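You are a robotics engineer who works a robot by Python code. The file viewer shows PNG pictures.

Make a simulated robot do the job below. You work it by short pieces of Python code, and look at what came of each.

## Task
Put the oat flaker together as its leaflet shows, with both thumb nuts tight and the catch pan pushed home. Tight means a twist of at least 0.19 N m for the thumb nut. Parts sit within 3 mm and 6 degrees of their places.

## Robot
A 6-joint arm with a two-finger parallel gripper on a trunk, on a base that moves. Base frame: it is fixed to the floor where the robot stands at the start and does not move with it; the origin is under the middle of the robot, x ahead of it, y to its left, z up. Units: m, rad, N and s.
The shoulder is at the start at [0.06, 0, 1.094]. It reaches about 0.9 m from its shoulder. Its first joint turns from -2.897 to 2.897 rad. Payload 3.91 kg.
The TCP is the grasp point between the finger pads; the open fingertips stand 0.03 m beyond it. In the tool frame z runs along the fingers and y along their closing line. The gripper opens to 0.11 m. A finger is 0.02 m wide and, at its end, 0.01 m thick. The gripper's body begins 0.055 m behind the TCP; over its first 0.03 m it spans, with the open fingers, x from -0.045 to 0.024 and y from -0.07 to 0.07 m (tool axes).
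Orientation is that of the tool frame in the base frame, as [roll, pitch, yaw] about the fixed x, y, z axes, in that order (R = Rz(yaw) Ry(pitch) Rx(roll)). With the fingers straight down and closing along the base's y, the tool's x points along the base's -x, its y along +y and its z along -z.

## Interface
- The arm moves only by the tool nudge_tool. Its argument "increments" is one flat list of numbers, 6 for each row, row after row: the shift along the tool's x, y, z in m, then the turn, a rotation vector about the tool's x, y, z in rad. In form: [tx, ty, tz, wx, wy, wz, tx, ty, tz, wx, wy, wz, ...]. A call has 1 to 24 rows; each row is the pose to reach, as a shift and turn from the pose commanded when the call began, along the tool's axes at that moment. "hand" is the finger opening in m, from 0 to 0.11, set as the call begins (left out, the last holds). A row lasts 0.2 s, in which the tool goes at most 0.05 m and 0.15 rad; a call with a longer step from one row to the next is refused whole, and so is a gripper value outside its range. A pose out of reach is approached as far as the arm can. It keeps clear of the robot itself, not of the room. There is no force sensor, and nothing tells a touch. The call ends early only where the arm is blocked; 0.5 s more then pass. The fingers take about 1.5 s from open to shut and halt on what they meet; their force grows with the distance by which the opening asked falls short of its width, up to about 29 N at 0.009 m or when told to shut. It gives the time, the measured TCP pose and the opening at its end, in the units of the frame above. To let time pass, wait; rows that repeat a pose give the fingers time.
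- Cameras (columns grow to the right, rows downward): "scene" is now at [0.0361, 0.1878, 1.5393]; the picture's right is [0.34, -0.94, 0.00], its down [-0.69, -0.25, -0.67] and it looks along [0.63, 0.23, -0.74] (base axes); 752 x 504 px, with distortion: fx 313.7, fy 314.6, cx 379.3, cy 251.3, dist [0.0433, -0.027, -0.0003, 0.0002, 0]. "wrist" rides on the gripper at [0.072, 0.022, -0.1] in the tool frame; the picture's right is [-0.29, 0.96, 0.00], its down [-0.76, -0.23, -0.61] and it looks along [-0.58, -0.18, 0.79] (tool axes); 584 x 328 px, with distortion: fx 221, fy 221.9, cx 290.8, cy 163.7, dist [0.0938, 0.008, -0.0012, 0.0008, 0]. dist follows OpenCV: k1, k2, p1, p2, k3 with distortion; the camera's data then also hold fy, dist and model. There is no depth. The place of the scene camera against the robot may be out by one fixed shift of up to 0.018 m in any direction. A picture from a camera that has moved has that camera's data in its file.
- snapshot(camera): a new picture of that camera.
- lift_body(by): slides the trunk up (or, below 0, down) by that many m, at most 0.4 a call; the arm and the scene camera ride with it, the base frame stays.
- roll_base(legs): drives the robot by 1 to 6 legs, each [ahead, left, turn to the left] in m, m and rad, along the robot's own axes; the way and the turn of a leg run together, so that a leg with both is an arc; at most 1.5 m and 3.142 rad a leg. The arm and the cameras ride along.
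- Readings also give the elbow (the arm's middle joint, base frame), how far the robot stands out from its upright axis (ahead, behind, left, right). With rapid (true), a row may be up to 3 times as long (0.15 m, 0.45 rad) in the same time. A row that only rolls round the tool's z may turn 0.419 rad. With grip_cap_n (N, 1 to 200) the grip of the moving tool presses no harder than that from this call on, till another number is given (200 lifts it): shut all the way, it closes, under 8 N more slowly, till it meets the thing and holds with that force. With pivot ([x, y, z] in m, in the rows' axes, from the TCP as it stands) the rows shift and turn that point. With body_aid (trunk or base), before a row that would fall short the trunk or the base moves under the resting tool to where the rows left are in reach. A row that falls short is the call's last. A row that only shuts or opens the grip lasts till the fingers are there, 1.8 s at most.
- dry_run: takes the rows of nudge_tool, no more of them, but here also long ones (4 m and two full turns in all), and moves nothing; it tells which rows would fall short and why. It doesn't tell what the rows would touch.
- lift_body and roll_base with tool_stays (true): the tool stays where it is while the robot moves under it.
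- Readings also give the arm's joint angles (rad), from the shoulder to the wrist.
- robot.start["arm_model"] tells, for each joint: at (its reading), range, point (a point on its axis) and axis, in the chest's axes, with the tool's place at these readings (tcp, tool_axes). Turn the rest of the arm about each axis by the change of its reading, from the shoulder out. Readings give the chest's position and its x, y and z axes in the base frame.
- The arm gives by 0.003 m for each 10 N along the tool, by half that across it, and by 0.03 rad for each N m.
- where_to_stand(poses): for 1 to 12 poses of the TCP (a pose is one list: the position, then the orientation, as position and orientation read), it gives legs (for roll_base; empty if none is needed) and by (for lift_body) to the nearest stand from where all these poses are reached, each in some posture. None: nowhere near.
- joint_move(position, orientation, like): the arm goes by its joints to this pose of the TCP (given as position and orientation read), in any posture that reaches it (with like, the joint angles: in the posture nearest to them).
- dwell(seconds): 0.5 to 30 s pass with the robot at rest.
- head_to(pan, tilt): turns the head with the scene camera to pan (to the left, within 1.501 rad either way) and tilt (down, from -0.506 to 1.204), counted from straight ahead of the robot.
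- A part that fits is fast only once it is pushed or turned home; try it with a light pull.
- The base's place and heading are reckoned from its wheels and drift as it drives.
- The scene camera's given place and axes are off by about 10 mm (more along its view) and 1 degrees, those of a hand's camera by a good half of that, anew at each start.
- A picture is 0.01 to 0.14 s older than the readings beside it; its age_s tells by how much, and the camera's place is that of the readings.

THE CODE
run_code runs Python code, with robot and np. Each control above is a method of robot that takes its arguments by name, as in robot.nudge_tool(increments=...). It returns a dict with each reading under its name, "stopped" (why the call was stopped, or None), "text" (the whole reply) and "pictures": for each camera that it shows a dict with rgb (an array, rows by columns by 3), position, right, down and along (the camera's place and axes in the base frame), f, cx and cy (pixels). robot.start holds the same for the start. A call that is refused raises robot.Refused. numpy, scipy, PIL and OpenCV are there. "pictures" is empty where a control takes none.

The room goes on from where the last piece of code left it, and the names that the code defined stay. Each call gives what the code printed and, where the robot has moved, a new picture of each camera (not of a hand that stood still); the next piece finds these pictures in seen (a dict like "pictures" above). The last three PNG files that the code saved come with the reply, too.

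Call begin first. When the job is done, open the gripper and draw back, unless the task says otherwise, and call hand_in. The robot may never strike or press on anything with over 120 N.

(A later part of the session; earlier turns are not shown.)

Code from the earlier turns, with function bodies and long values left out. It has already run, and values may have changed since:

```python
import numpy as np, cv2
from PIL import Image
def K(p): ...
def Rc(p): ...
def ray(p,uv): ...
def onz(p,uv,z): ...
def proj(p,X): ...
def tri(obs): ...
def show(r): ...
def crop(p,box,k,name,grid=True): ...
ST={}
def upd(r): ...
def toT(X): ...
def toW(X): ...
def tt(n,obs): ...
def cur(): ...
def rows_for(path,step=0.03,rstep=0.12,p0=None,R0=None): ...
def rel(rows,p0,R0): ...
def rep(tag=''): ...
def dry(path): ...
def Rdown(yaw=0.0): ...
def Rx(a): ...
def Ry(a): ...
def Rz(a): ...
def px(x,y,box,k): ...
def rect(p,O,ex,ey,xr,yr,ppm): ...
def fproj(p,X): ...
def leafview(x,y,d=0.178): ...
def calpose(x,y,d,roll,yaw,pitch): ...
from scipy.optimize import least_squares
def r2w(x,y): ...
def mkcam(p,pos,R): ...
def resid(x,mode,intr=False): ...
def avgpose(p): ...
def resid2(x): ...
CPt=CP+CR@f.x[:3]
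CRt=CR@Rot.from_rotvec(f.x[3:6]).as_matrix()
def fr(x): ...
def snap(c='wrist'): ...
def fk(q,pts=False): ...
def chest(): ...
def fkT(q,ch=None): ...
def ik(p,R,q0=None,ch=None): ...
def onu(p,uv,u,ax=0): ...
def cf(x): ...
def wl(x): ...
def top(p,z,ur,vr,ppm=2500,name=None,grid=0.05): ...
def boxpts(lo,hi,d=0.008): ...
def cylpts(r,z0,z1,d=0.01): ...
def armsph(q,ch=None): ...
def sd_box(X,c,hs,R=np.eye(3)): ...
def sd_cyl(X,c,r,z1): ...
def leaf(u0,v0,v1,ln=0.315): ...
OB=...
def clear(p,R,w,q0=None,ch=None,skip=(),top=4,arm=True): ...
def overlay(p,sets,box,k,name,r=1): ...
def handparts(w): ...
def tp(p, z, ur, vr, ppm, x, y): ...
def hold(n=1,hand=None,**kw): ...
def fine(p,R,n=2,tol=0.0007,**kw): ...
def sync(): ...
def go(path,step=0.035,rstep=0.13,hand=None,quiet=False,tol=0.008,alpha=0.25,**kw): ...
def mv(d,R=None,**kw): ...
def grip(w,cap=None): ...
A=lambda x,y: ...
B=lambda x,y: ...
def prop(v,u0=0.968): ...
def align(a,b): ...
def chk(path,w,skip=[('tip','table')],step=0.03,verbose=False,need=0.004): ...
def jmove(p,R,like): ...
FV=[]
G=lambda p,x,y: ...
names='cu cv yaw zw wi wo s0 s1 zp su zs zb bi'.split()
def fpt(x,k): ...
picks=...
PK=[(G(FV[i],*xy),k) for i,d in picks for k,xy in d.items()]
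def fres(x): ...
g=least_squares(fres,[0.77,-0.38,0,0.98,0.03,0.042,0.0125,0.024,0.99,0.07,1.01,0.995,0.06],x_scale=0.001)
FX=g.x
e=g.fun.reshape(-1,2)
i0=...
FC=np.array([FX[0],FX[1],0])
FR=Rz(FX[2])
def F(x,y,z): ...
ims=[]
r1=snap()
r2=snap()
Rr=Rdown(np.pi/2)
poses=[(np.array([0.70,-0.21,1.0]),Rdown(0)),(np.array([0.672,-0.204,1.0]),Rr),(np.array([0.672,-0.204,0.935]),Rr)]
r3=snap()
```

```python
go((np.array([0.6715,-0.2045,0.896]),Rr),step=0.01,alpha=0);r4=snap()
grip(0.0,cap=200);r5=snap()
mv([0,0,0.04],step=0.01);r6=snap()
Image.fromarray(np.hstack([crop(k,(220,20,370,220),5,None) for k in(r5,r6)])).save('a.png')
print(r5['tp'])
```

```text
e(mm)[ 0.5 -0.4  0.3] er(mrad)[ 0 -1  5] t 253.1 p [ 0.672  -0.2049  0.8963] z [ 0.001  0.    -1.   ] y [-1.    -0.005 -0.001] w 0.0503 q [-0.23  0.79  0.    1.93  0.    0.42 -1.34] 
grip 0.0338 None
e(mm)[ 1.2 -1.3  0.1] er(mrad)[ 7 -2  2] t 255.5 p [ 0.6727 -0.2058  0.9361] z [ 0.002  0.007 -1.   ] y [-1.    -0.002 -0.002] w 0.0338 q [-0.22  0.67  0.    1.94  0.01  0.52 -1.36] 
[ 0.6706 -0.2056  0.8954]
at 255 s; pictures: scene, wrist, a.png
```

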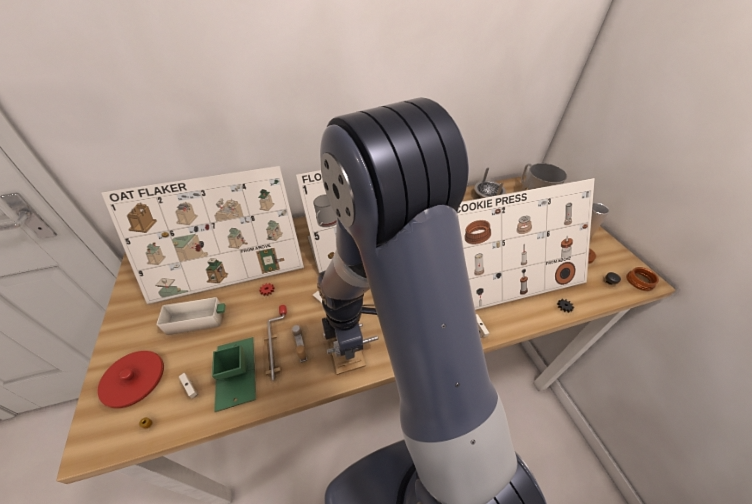

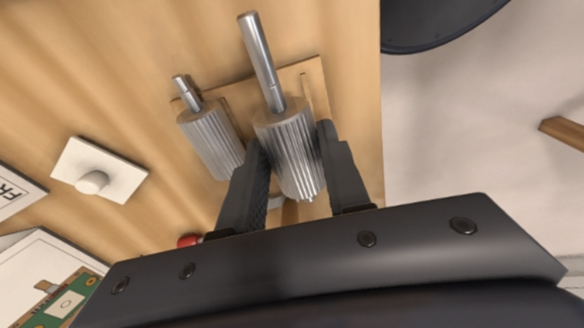

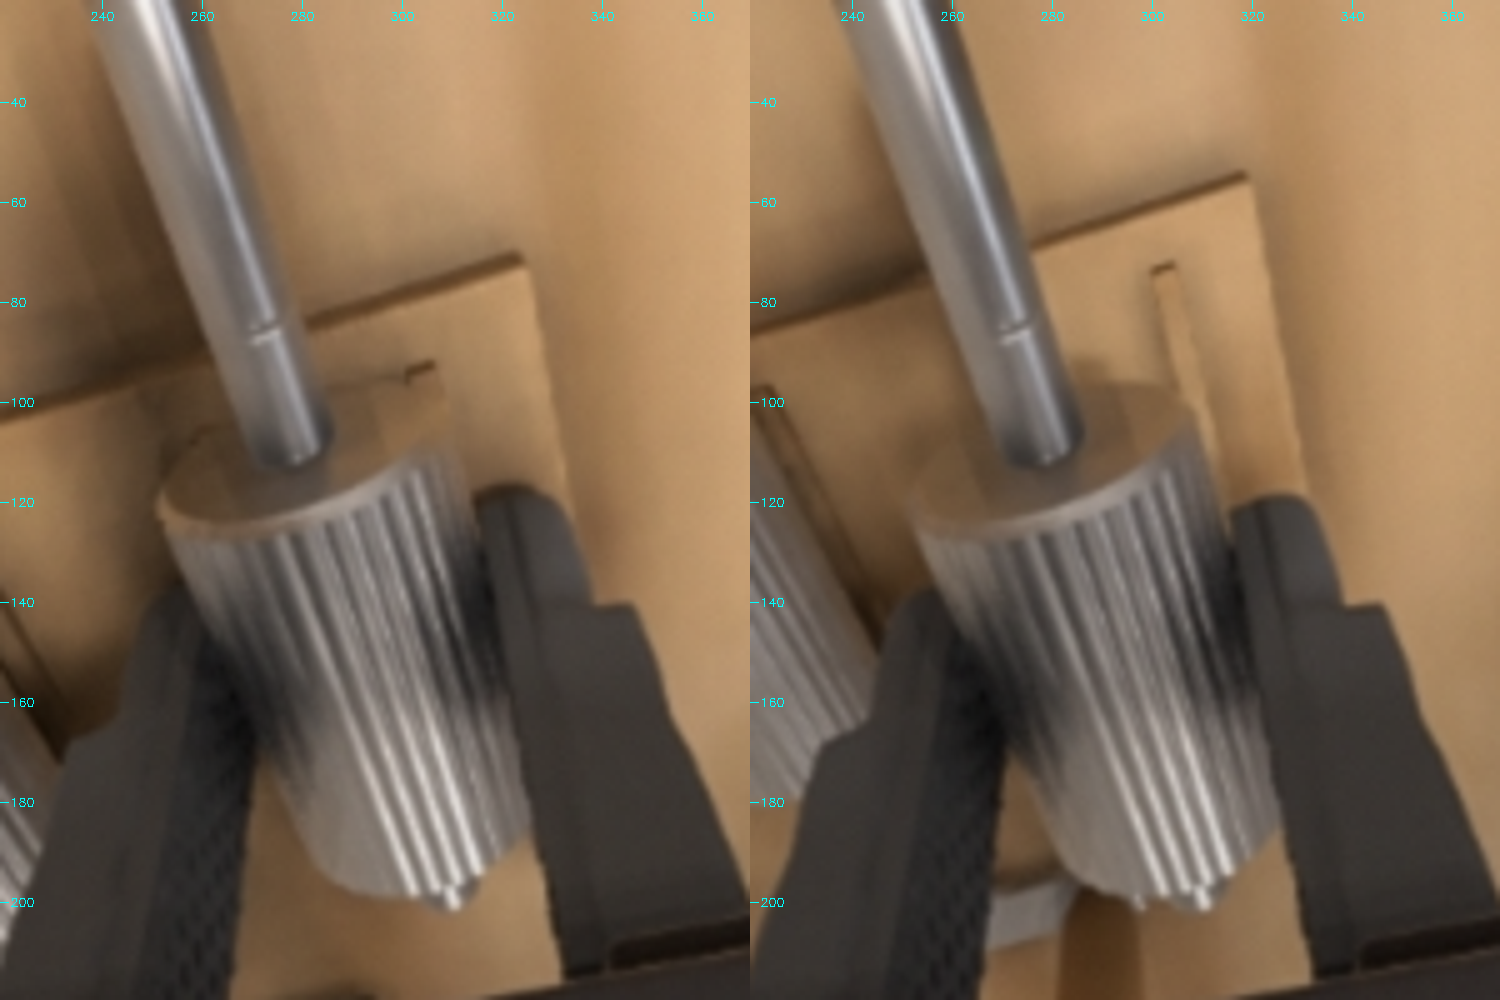

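```python
def circ(c,ax,r,n=40):
    ax=np.array(ax,float);ax/=np.linalg.norm(ax);e1=np.cross(ax,[0.3,0.5,0.81]);e1/=np.linalg.norm(e1);e2=np.cross(ax,e1)
    t=np.linspace(0,2*np.pi,n,endpoint=False);return np.array(c)+r*(np.cos(t)[:,None]*e1+np.sin(t)[:,None]*e2)
def seg(a,b,n=12): return np.linspace(np.array(a,float),np.array(b,float),n)
def poly(P,n=10): return np.vstack([seg(P[i-1],P[i],n) for i in range(len(P))])
def frame_edges():
    cu,cv,yaw,zw,wi,wo,s0,s1,zp,su,zs,zb,bi=FX;E=[]
    for sy in(1,-1):
        for x0,x1 in[(-0.074,-s1),(-s0,s0),(s1,0.074)]:
            E.append(poly([F(x0,sy*wi,zw),F(x1,sy*wi,zw),F(x1,sy*wo,zw),F(x0,sy*wo,zw)],8))
        E.append(circ(F(0,sy*0.036,zp),[0,0,1],0.002,10));E.append(circ(F(sy*su,0,zs),[0,0,1],0.003,12))
        E.append(poly([F(sy*bi,wi,zb),F(sy*0.074,wi,zb),F(sy*0.074,-wi,zb),F(sy*bi,-wi,zb)],14))
    return np.vstack(E)
def inT(p,X): return p['tp']+np.array(X)@p['tR'].T
def roller_t(c,ax=(1,0,0)):
    c=np.array(c);ax=np.array(ax,float)
    return np.vstack([circ(c+ax*0.028,ax,0.0175),circ(c-ax*0.028,ax,0.0175),circ(c+ax*0.028,ax,0.0048,16),circ(c+ax*0.044,ax,0.0048,16),circ(c+ax*0.0745,ax,0.0048,16),circ(c-ax*0.045,ax,0.0048,16)])
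rc=np.array([-0.0012,0,0.0194])
Rf=FR@Rdown(np.pi/2)
tgt=F(-0.018,0,0.965)-Rf@rc
OBs=[('tip','frame'),('fing','frame'),('tip','table')]
poses=[(np.array([0.675,-0.21,1.07]),Rr),(tgt+[0,0,0.085],Rf),(tgt+[0,0,0.04],Rf)]
chk(poses,0.035,skip=OBs);go(poses,alpha=0.7);hold(1);r7=snap()
overlay(r7,[inT(r7,roller_t(rc)),frame_edges()],(170,0,430,230),6,'a.png')
```

```text
worst ([(0.044, 'tip', 'rollers'), (0.067, 'cam', 'frame')], array([ 0.672, -0.206,  0.963]), array([-0.23,  0.6 ,  0.  ,  1.94,  0.  ,  0.61, -1.34])) end q [ 0.23  0.6   0.    1.64  0.    0.91 -1.8 ]
e(mm)[ 0.  -1.5  1.6] er(mrad)[ 0 -3 -2] t 258.8 p [ 0.7497 -0.3825  1.026 ] z [ 0.003 -0.    -1.   ] y [-1.     0.007 -0.003] w 0.0338 q [ 0.23  0.59  0.    1.64  0.    0.9  -1.8 ]
at 259 s; pictures: scene, wrist, a.png
```

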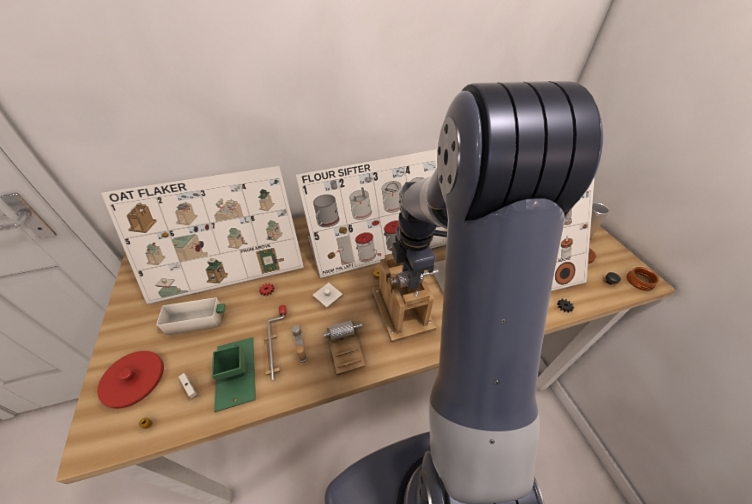

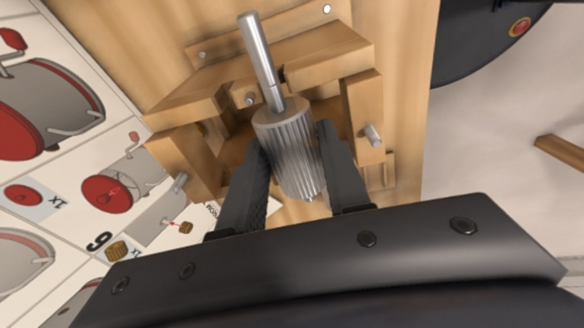

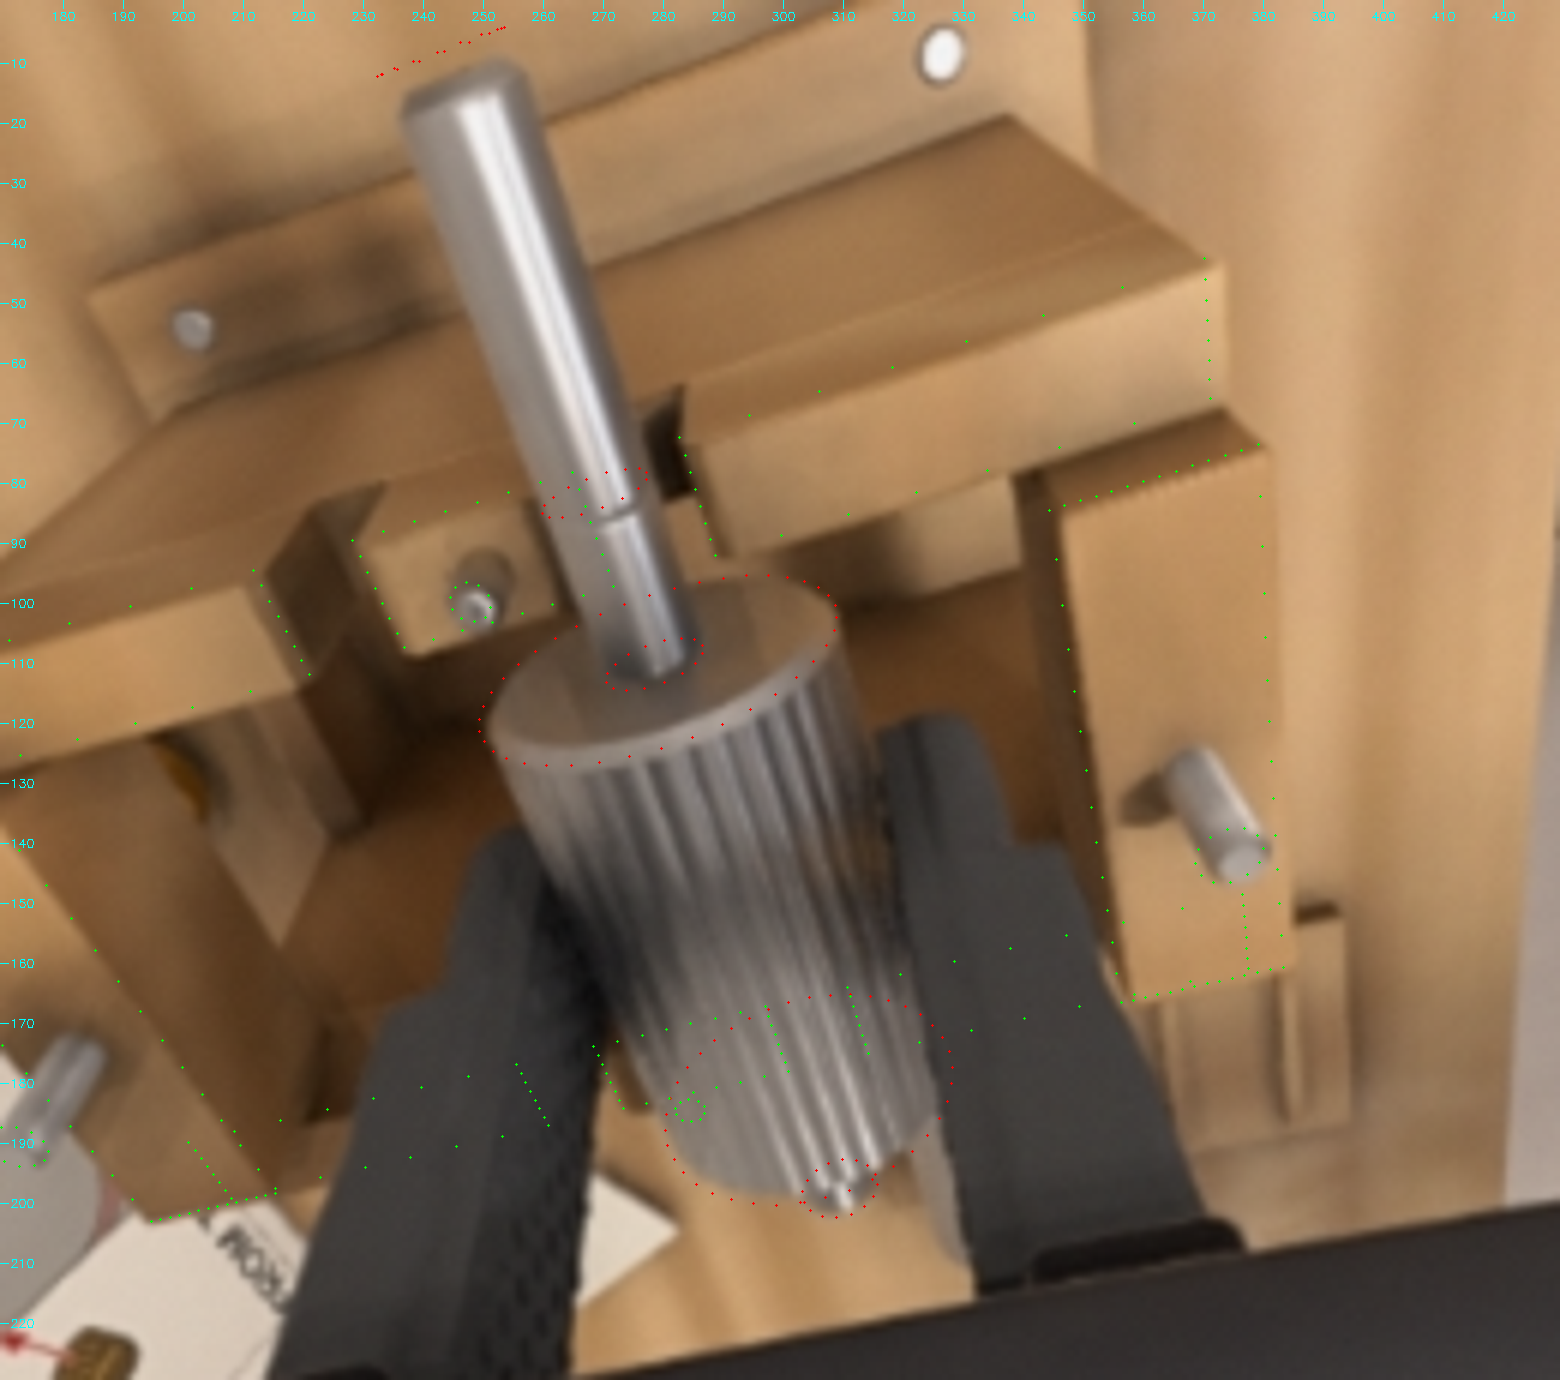

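```python
def ttop(p,z,xr,yr,ppm=10000,name=None,grid=0.01,pts=None):
    # view in tool frame on plane z_tool=z ; picture right = +y tool, down = -x tool
    q=mkcam(p,CPt,CRt)
    im=rect(q,np.array([0,0,z]),np.array([0,1.,0]),np.array([1.,0,0]),yr,xr,ppm).copy()
    for x in np.arange(np.ceil(xr[0]/grid)*grid,xr[1],grid):
        Y=int(round((xr[1]-x)*ppm));cv2.putText(im,'%d'%round(x*1000),(2,Y+4),0,0.45,(0,255,255),1)
        for y in np.arange(np.ceil(yr[0]/grid)*grid,yr[1],grid):
            X=int(round((y-yr[0])*ppm));cv2.circle(im,(X,Y),1,(0,255,255),-1);cv2.putText(im,'%d'%round(y*1000),(X-8,14),0,0.45,(0,255,255),1)
    if name: Image.fromarray(im).save(name)
    return im
def ftop(p,z,xr,yr,ppm=10000,name=None,grid=0.01):
    # frame coords; picture up = +x frame, right = -y frame
    im=rect(p,F(0,0,z),-FR[:,1],FR[:,0],(-yr[1],-yr[0]),xr,ppm).copy()
    for x in np.arange(np.ceil(xr[0]/grid)*grid,xr[1],grid):
        Y=int(round((xr[1]-x)*ppm));cv2.putText(im,'%d'%round(x*1000),(2,Y+4),0,0.45,(0,255,255),1)
        for y in np.arange(np.ceil(yr[0]/grid)*grid,yr[1],grid):
            X=int(round((yr[1]-y)*ppm));cv2.circle(im,(X,Y),1,(0,255,255),-1);cv2.putText(im,'%d'%round(y*1000),(X-8,14),0,0.45,(0,255,255),1)
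    if name: Image.fromarray(im).save(name)
    return im
ttop(r7,0.0194,(-0.05,0.08),(-0.03,0.03),10000,'a.png',0.005)
ftop(r7,FX[3],(-0.08,0.04),(-0.06,0.0),10000,'b.png',0.006)
print(FR.T@(inT(r7,rc)-FC), FR.T@r7['tR'][:,0])
```

```text
[-0.0178 -0.0017  1.0063] [-0.0011 -1.     -0.0002]
at 259 s; pictures: a.png, b.png
```

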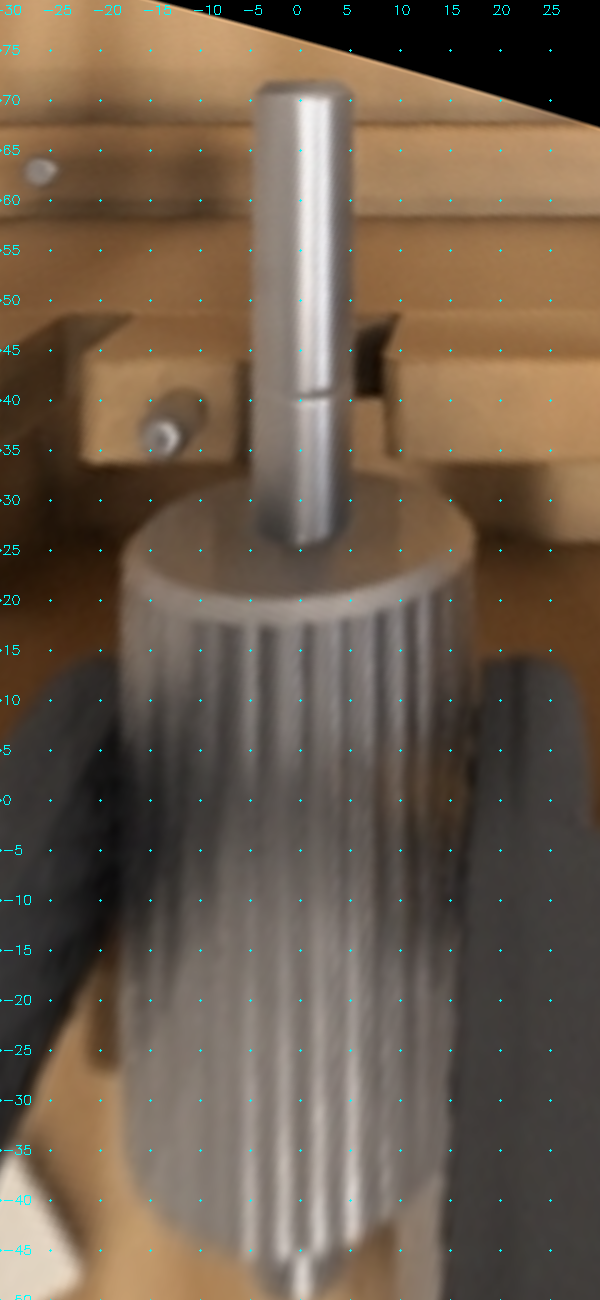

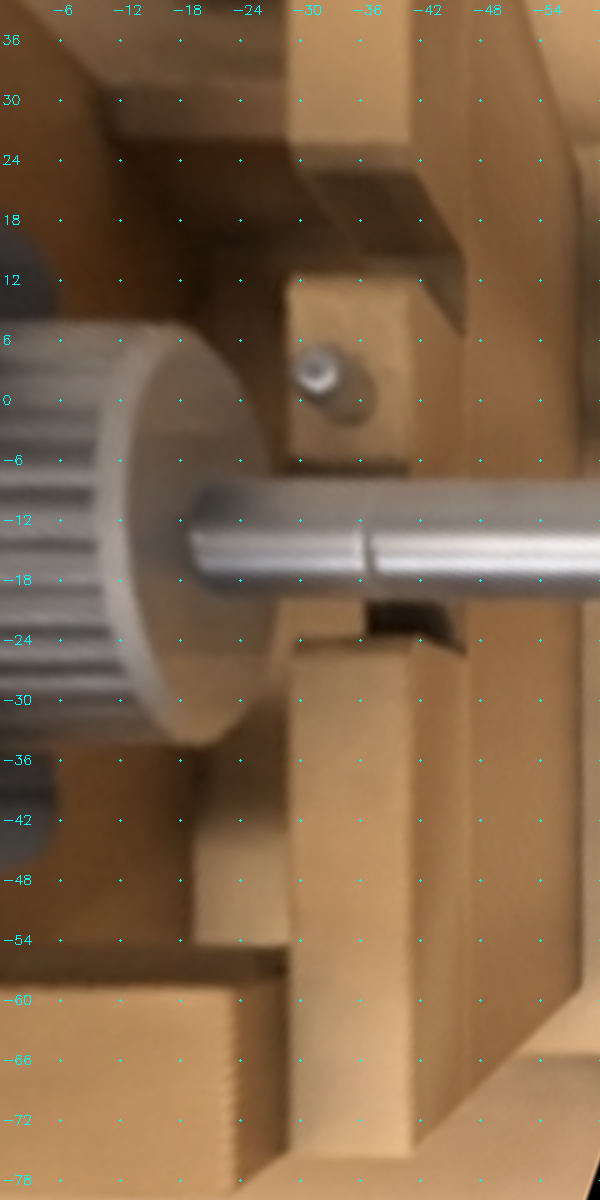

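```python
mv([0,0.0024,-0.003],step=0.004);r8=snap()
print(FR.T@(inT(r8,rc)-FC), FR.T@r8['tR'][:,0])
mv([0,0,-0.012],step=0.004);r9=snap()
print(FR.T@(inT(r9,rc)-FC), FR.T@r9['tR'][:,0])
Image.fromarray(np.hstack([ftop(k,FX[3],(-0.06,0.03),(-0.06,0.0),10000,None,0.006) for k in(r8,r9)])).save('a.png')
```

```text
e(mm)[0.6 0.4 0.3] er(mrad)[ 0 -1 -1] t 259.7 p [ 0.7504 -0.3792  1.0228] z [ 0.003 -0.    -1.   ] y [-1.     0.007 -0.003] w 0.0338 q [ 0.22  0.6   0.    1.64  0.    0.89 -1.79] 
[-0.0177  0.001   1.0033] [-0.0017 -1.     -0.0001]
e(mm)[-0.8  0.1 -1.7] er(mrad)[ 0 -1  0] t 260.7 p [ 0.7489 -0.3795  1.0088] z [ 0.003 -0.    -1.   ] y [-1.     0.006 -0.003] w 0.0338 q [ 0.22  0.62  0.    1.66  0.    0.86 -1.79] 
[-0.0188  0.0008  0.99  ] [-0.0009 -1.     -0.0002]
at 261 s; pictures: scene, wrist, a.png
```

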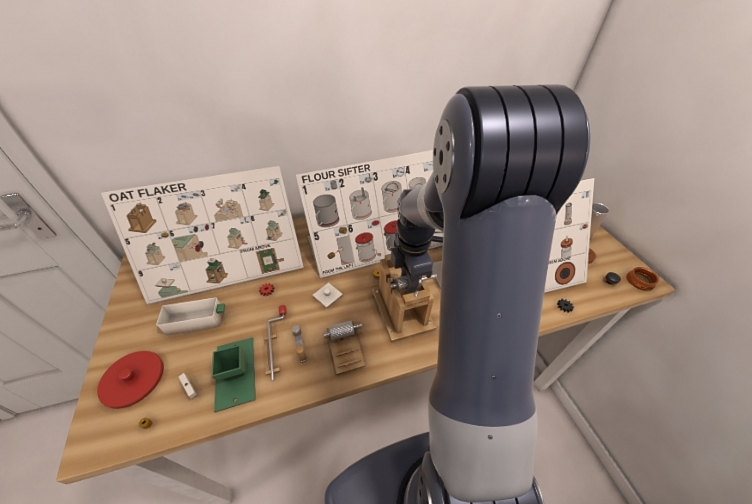

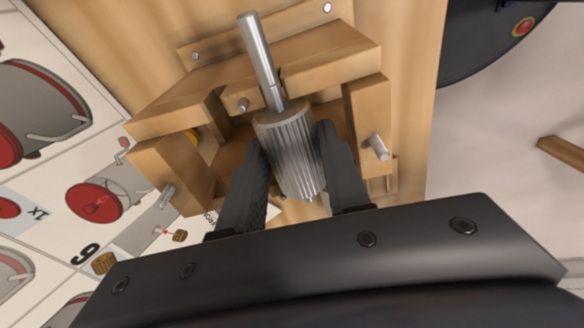

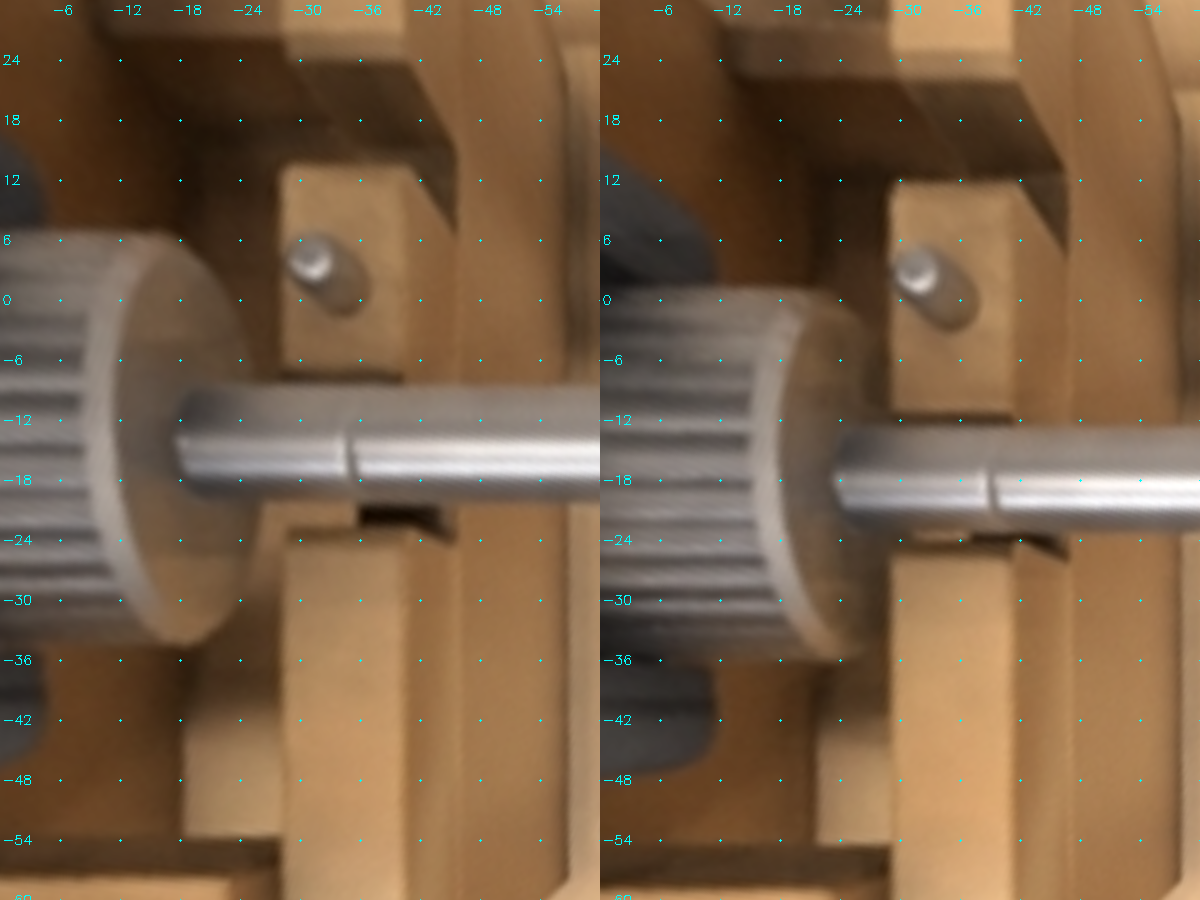

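```python
mv([0.0003,0,-0.010],step=0.003);ra=snap();print(FR.T@(inT(ra,rc)-FC))
if ST['e'][2]<0.0025:
    mv([0,0,-0.010],step=0.003);rb=snap();print(FR.T@(inT(rb,rc)-FC))
    if ST['e'][2]<0.0025:
        mv([0,0,-0.0055],step=0.002);rb=snap();print(FR.T@(inT(rb,rc)-FC))
    overlay(rb,[inT(rb,roller_t(rc)),frame_edges()],(170,0,430,230),5,'a.png')
```

```text
e(mm)[-0.9  0.9 -0.4] er(mrad)[ 0 -1  0] t 261.8 p [ 0.7491 -0.3787  1.0001] z [ 0.003 -0.    -1.   ] y [-1.     0.006 -0.003] w 0.0338 q [ 0.22  0.64  0.    1.66  0.    0.84 -1.79] 
[-0.0187  0.0014  0.9804]
e(mm)[ 0.3  1.1 -2.4] er(mrad)[ 0 -1  0] t 262.9 p [ 0.7503 -0.3786  0.9881] z [ 0.003 -0.    -1.   ] y [-1.     0.006 -0.003] w 0.0338 q [ 0.22  0.66  0.    1.66  0.    0.81 -1.79] 
[-0.0179  0.001   0.9695]
e(mm)[-0.6  0.1  0.6] er(mrad)[ 0 -1  2] t 263.7 p [ 0.7494 -0.3796  0.9856] z [ 0.003 -0.    -1.   ] y [-1.     0.004 -0.003] w 0.0338 q [ 0.22  0.67  0.    1.66  0.    0.8  -1.79] 
[-0.0185  0.0008  0.9663]
at 264 s; pictures: scene, wrist, a.png
```

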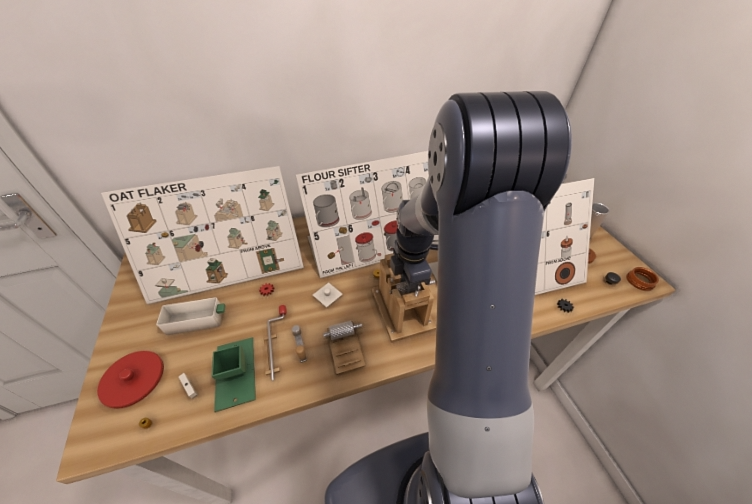

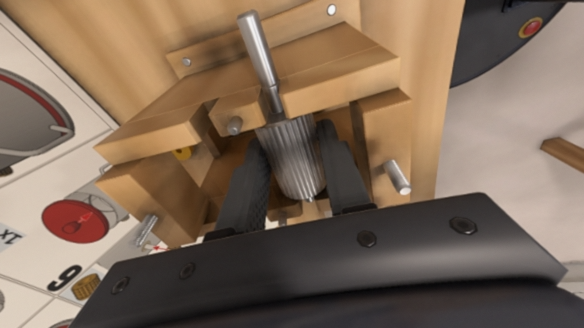

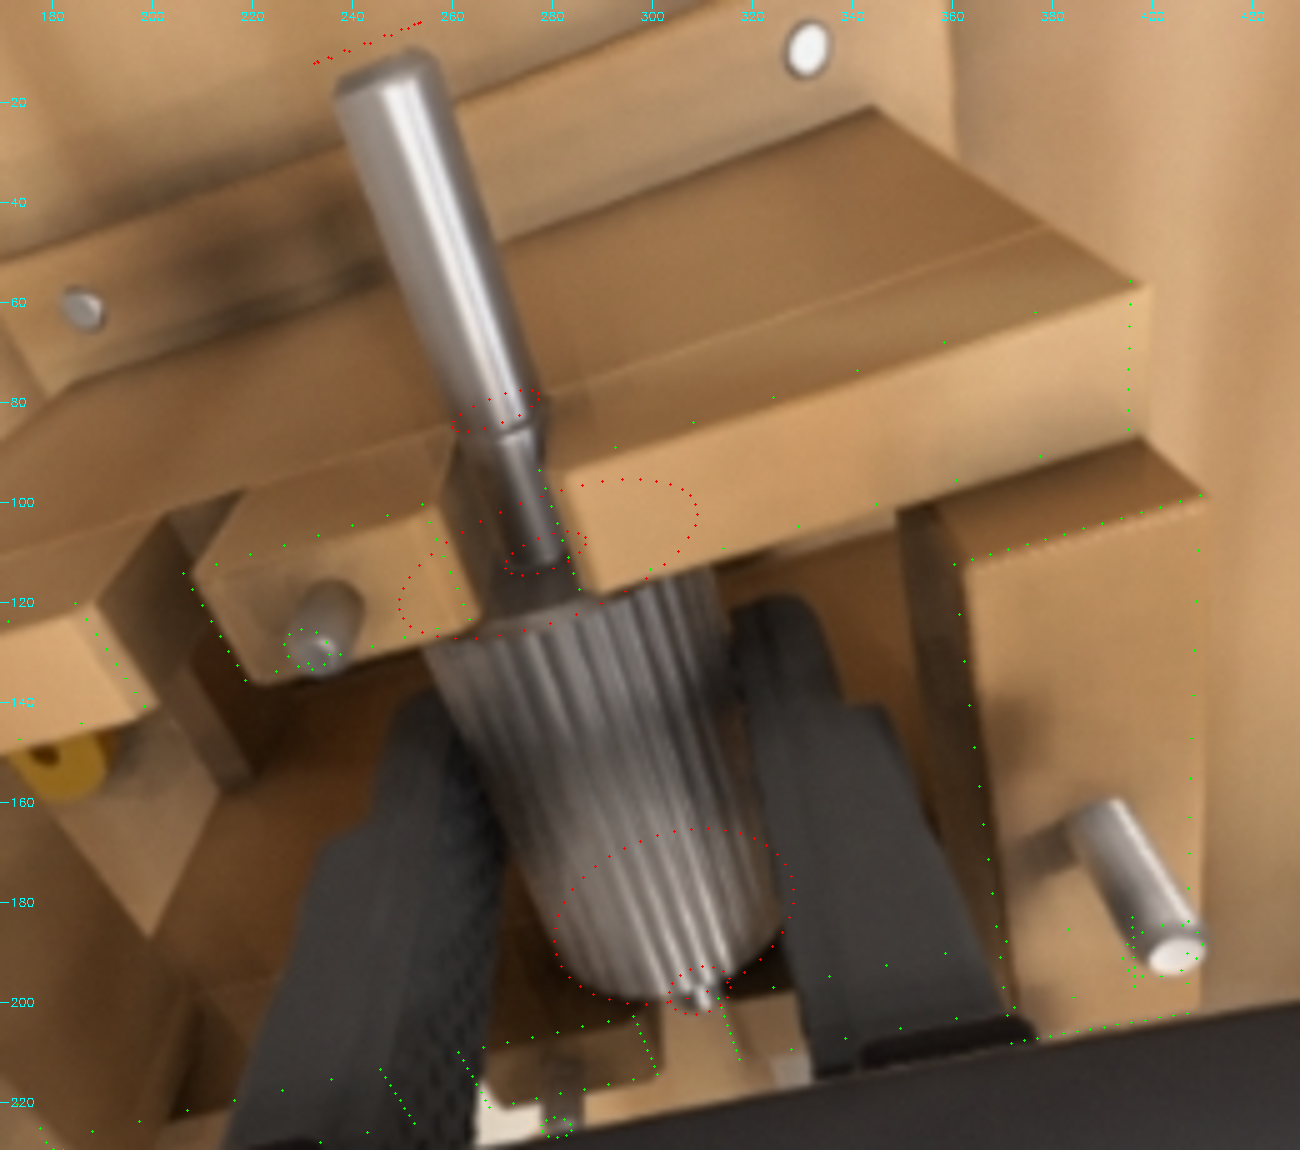

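```python
mv([0,0,-0.0007],step=0.002);grip(0.041);rc1=snap()
mv([0,0,0.075],step=0.012);rc2=snap()
poses=[(np.array([0.74,-0.30,1.07]),Rdown(0.5)),(np.array([0.738,-0.2085,1.03]),Rdown(0)),(np.array([0.738,-0.2085,0.935]),Rdown(0))]
chk(poses,0.11,need=0.0);go(poses,hand=0.11,alpha=0.7);hold(1);i1=snap()
top(i1,0.876,(0.70,0.78),(-0.29,-0.13),9000,'a.png',0.01)
ftop(rc2,0.965,(-0.06,0.04),(-0.08,0.06),8000,'b.png',0.01);
```

```text
e(mm)[-0.6  0.1  1.3] er(mrad)[ 0 -3  2] t 264.0 p [ 0.7494 -0.3796  0.9856] z [ 0.005 -0.    -1.   ] y [-1.     0.004 -0.005] w 0.0338 q [ 0.22  0.67  0.    1.66  0.    0.8  -1.79] 
grip 0.0411 None
e(mm)[-1.7  0.6 -0.4] er(mrad)[ 1 -5  2] t 266.9 p [ 0.7483 -0.379   1.0589] z [ 0.007  0.001 -1.   ] y [-1.     0.004 -0.007] w 0.0411 q [ 0.23  0.53  0.    1.62  0.    0.99 -1.79] 
worst ([(0.016, 'tip', 'frame'), (0.04, 'fing', 'frame')], array([ 0.74 , -0.277,  1.06 ]), array([-0.02,  0.49,  0.  ,  1.68, -0.  ,  0.97, -0.36])) end q [-0.19  0.77  0.    1.72 -0.    0.65  0.19]
e(mm)[-0.   0.3 -0.8] er(mrad)[ 5 -1  2] t 270.6 p [ 0.738  -0.2082  0.9342] z [ 0.001  0.005 -1.   ] y [-0.002  1.     0.005] w 0.1098 q [-0.18  0.77  0.    1.73  0.01  0.64  0.18]
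at 271 s; pictures: scene, wrist, a.png, b.png
```

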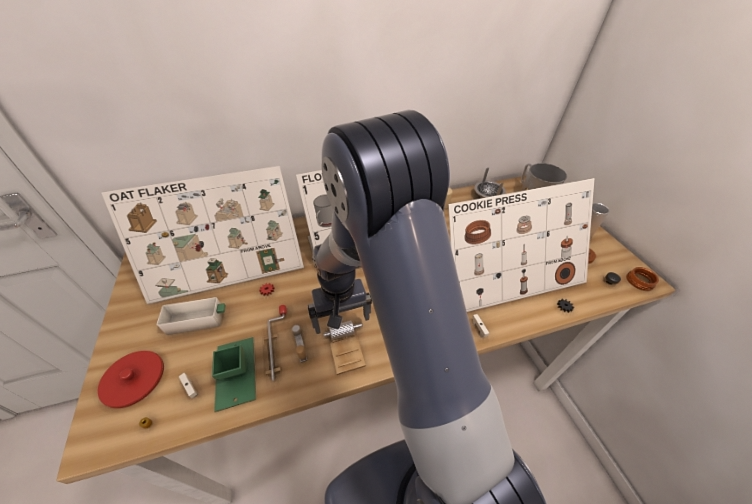

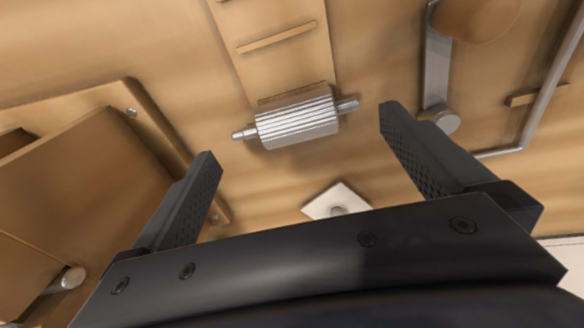

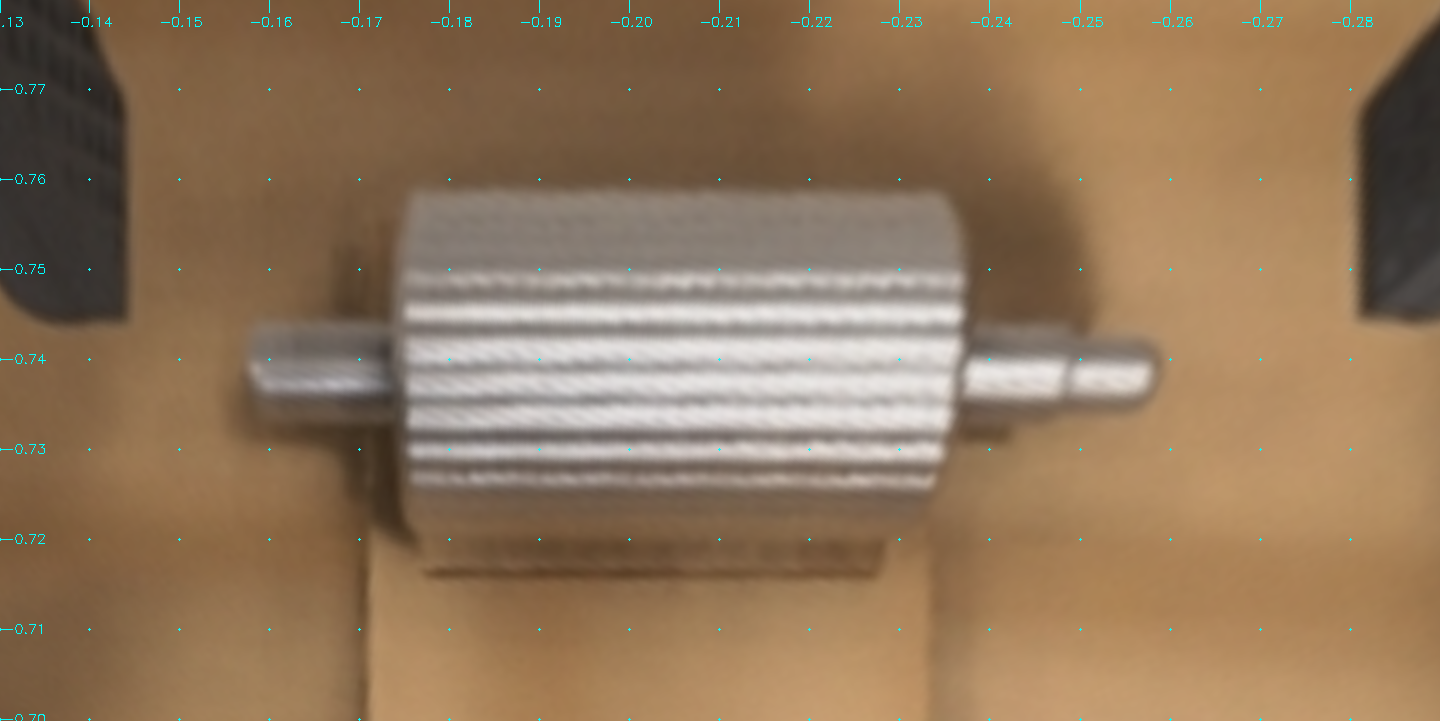

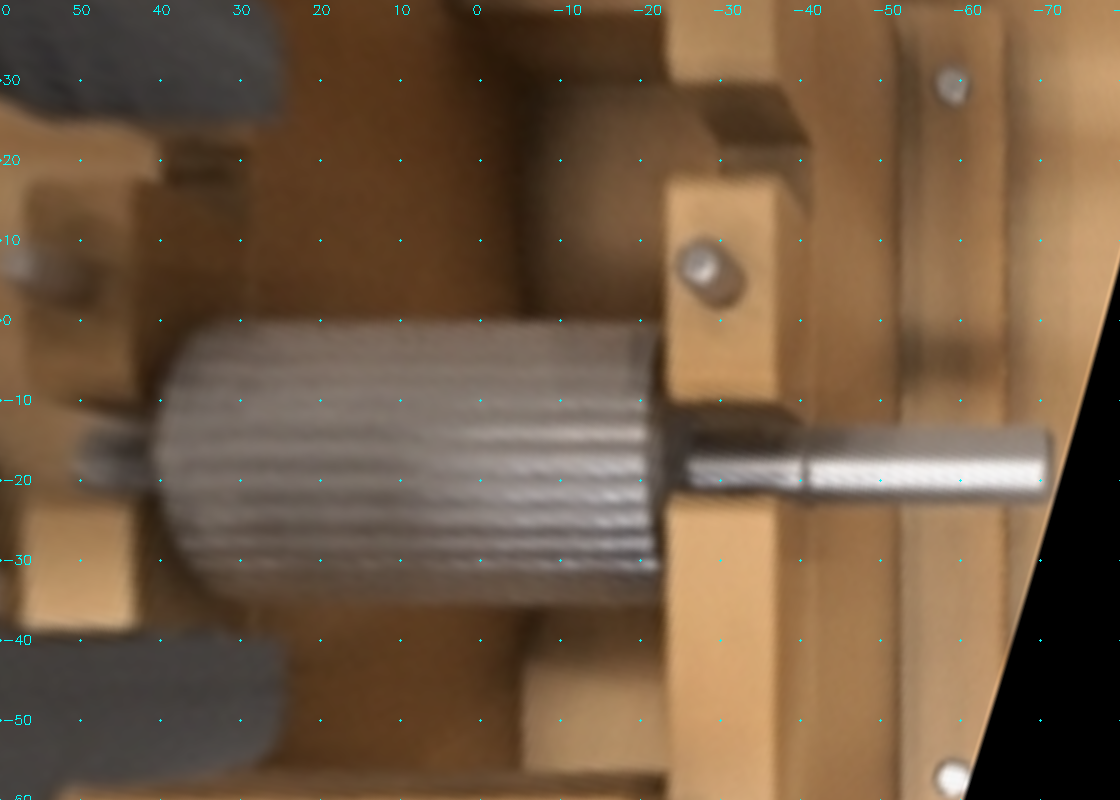

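```python
go((np.array([0.7383,-0.2083,0.912]),Rdown(0)),step=0.008,alpha=0.3);i2=snap()
ttop(i2,i2['tp'][2]-0.876,(-0.03,0.03),(-0.07,0.07),9000,'a.png',0.005)
print(i2['tp'])
```

```text
e(mm)[-1.  -0.2 -1.3] er(mrad)[ 5 -1  2] t 271.8 p [ 0.7373 -0.2085  0.9107] z [ 0.001  0.005 -1.   ] y [-0.002  1.     0.005] w 0.1098 q [-0.18  0.82  0.    1.73  0.01  0.59  0.18] 
[ 0.7377 -0.2085  0.9112]
at 272 s; pictures: scene, wrist, a.png
```

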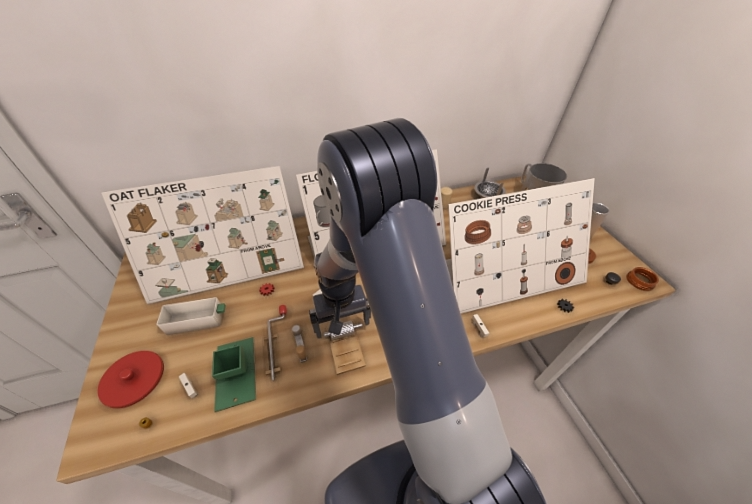

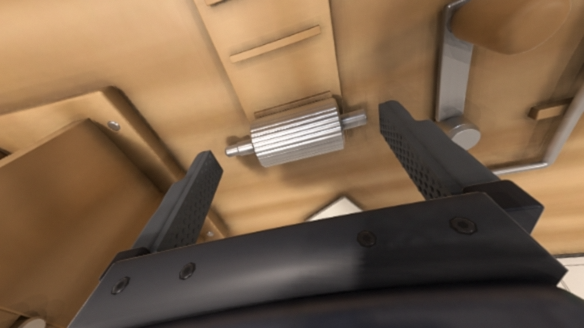

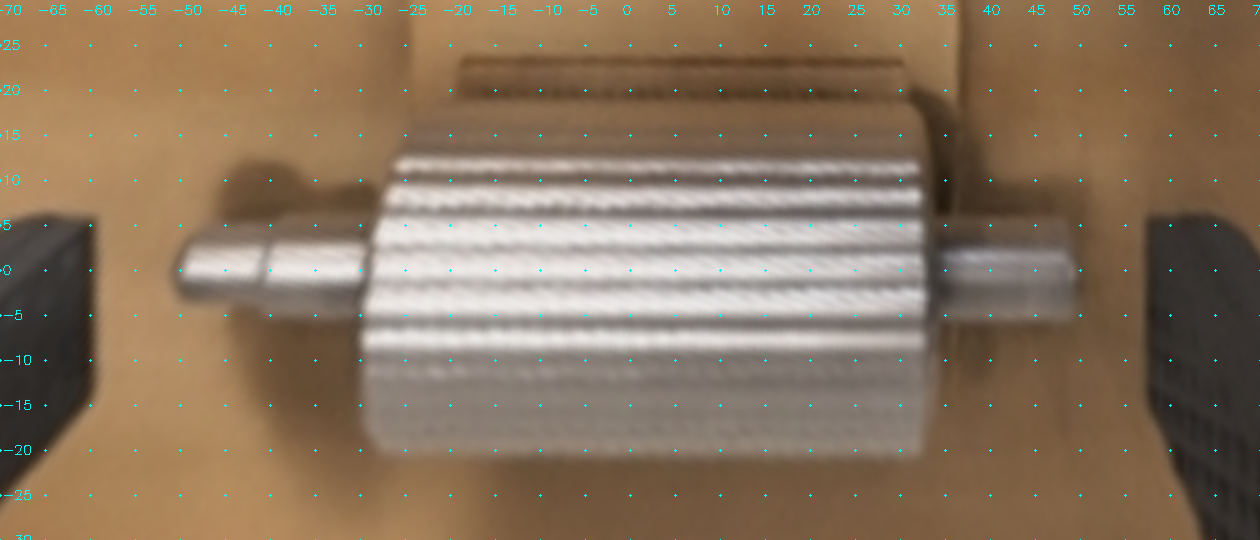

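```python
mv([0,0,-0.015],step=0.005);grip(0.0,cap=22);i3=snap()
mv([0,0,0.02],step=0.005);i4=snap();print(i3['tp'])
Image.fromarray(np.vstack([ttop(k,0.020,(-0.025,0.025),(-0.07,0.07),9000,None,0.005) for k in(i3,i4)])).save('a.png')
```

```text
e(mm)[0.2 1.1 0.3] er(mrad)[ 3 -1  1] t 272.9 p [ 0.7381 -0.2072  0.8969] z [ 0.001  0.005 -1.   ] y [-0.002  1.     0.005] w 0.1098 q [-0.19  0.86  0.    1.72  0.01  0.56  0.18] 
grip 0.0998 None
e(mm)[-0.6 -0.9 -0.1] er(mrad)[-7  3  2] t 275.7 p [ 0.7373 -0.2092  0.9165] z [-0.003 -0.006 -1.   ] y [-0.003  1.    -0.006] w 0.0998 q [-0.19  0.81  0.    1.72 -0.01  0.61  0.19] 
[ 0.7383 -0.2073  0.8979]
at 276 s; pictures: scene, wrist, a.png
```

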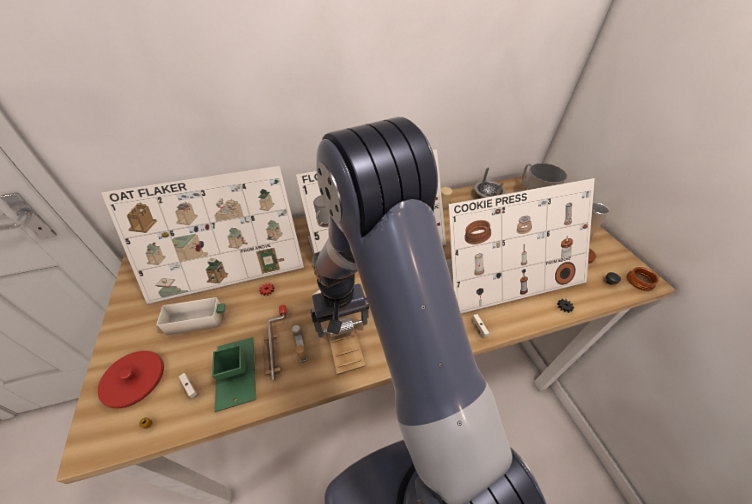

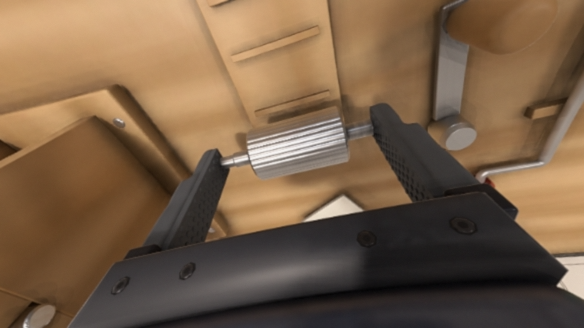

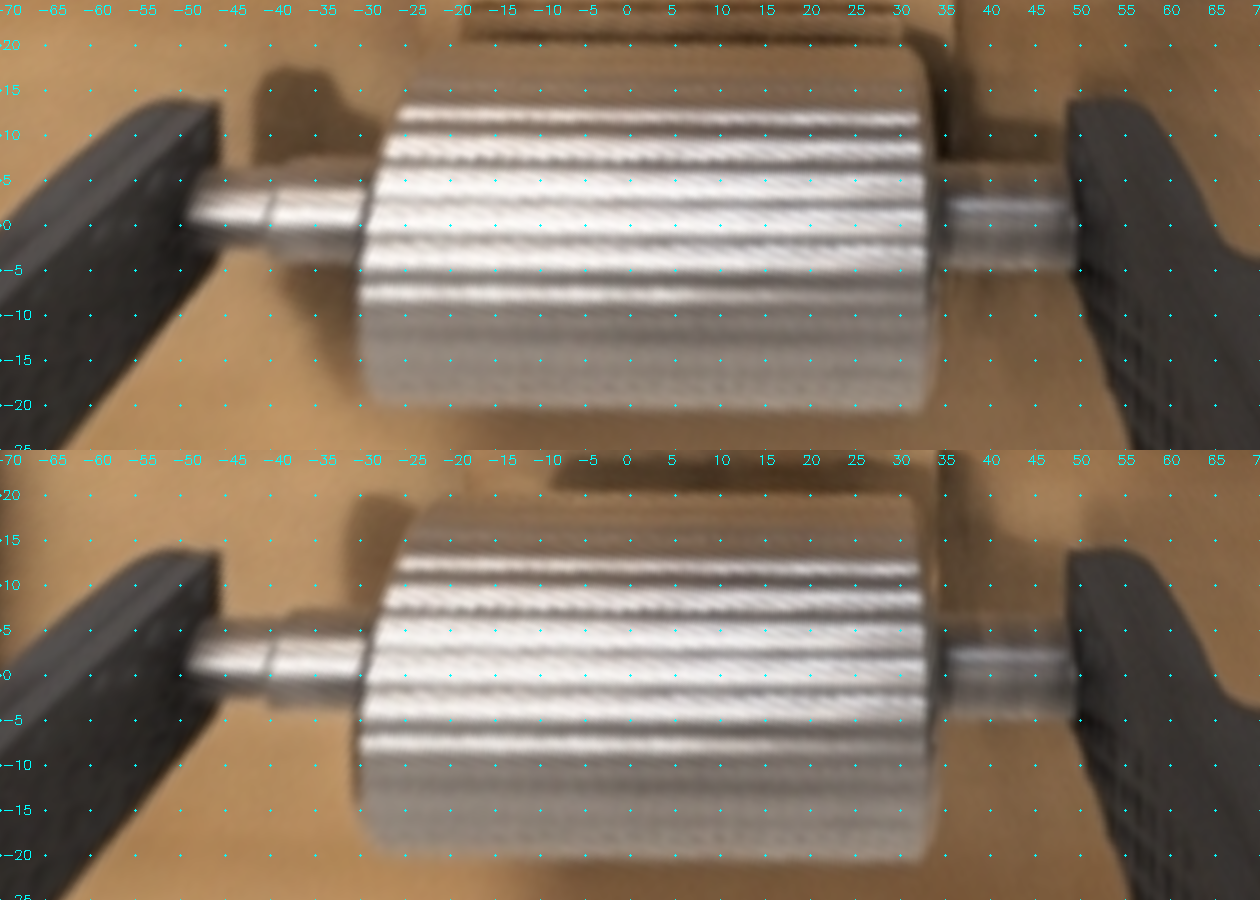

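```python
ic=np.array([0.0003,0.0045,0.022]);Ri=FR@Rdown(0)
tgt=F(0.018,0.0005,0.965)-Ri@ic
poses=[(np.array([0.74,-0.215,1.07]),Rdown(0)),(tgt+[0,0,0.085],Ri),(tgt+[0,0,0.04],Ri)]
chk(poses,0.10,skip=OBs);go(poses,alpha=0.7);hold(1);i5=snap()
print(FR.T@(inT(i5,ic)-FC), FR.T@i5['tR'][:,1])
ftop(i5,FX[3],(-0.03,0.07),(-0.07,0.07),9000,'a.png',0.006);
```

```text
worst ([(0.023, 'tip', 'rollers'), (0.042, 'tip', 'crank')], array([ 0.738, -0.209,  0.942]), array([-0.18,  0.75,  0.  ,  1.72,  0.  ,  0.67,  0.18])) end q [ 0.22  0.67  0.    1.5   0.    0.97 -0.21]
e(mm)[ 0.3 -0.2  1.5] er(mrad)[-4  5 -2] t 278.7 p [ 0.7863 -0.3842  1.0285] z [-0.005 -0.004 -1.   ] y [ 0.006  1.    -0.004] w 0.0998 q [ 0.21  0.66  0.    1.5  -0.    0.98 -0.21] 
[0.0179 0.0006 1.0069] [ 0.0013  1.     -0.002 ]
at 279 s; pictures: scene, wrist, a.png
```

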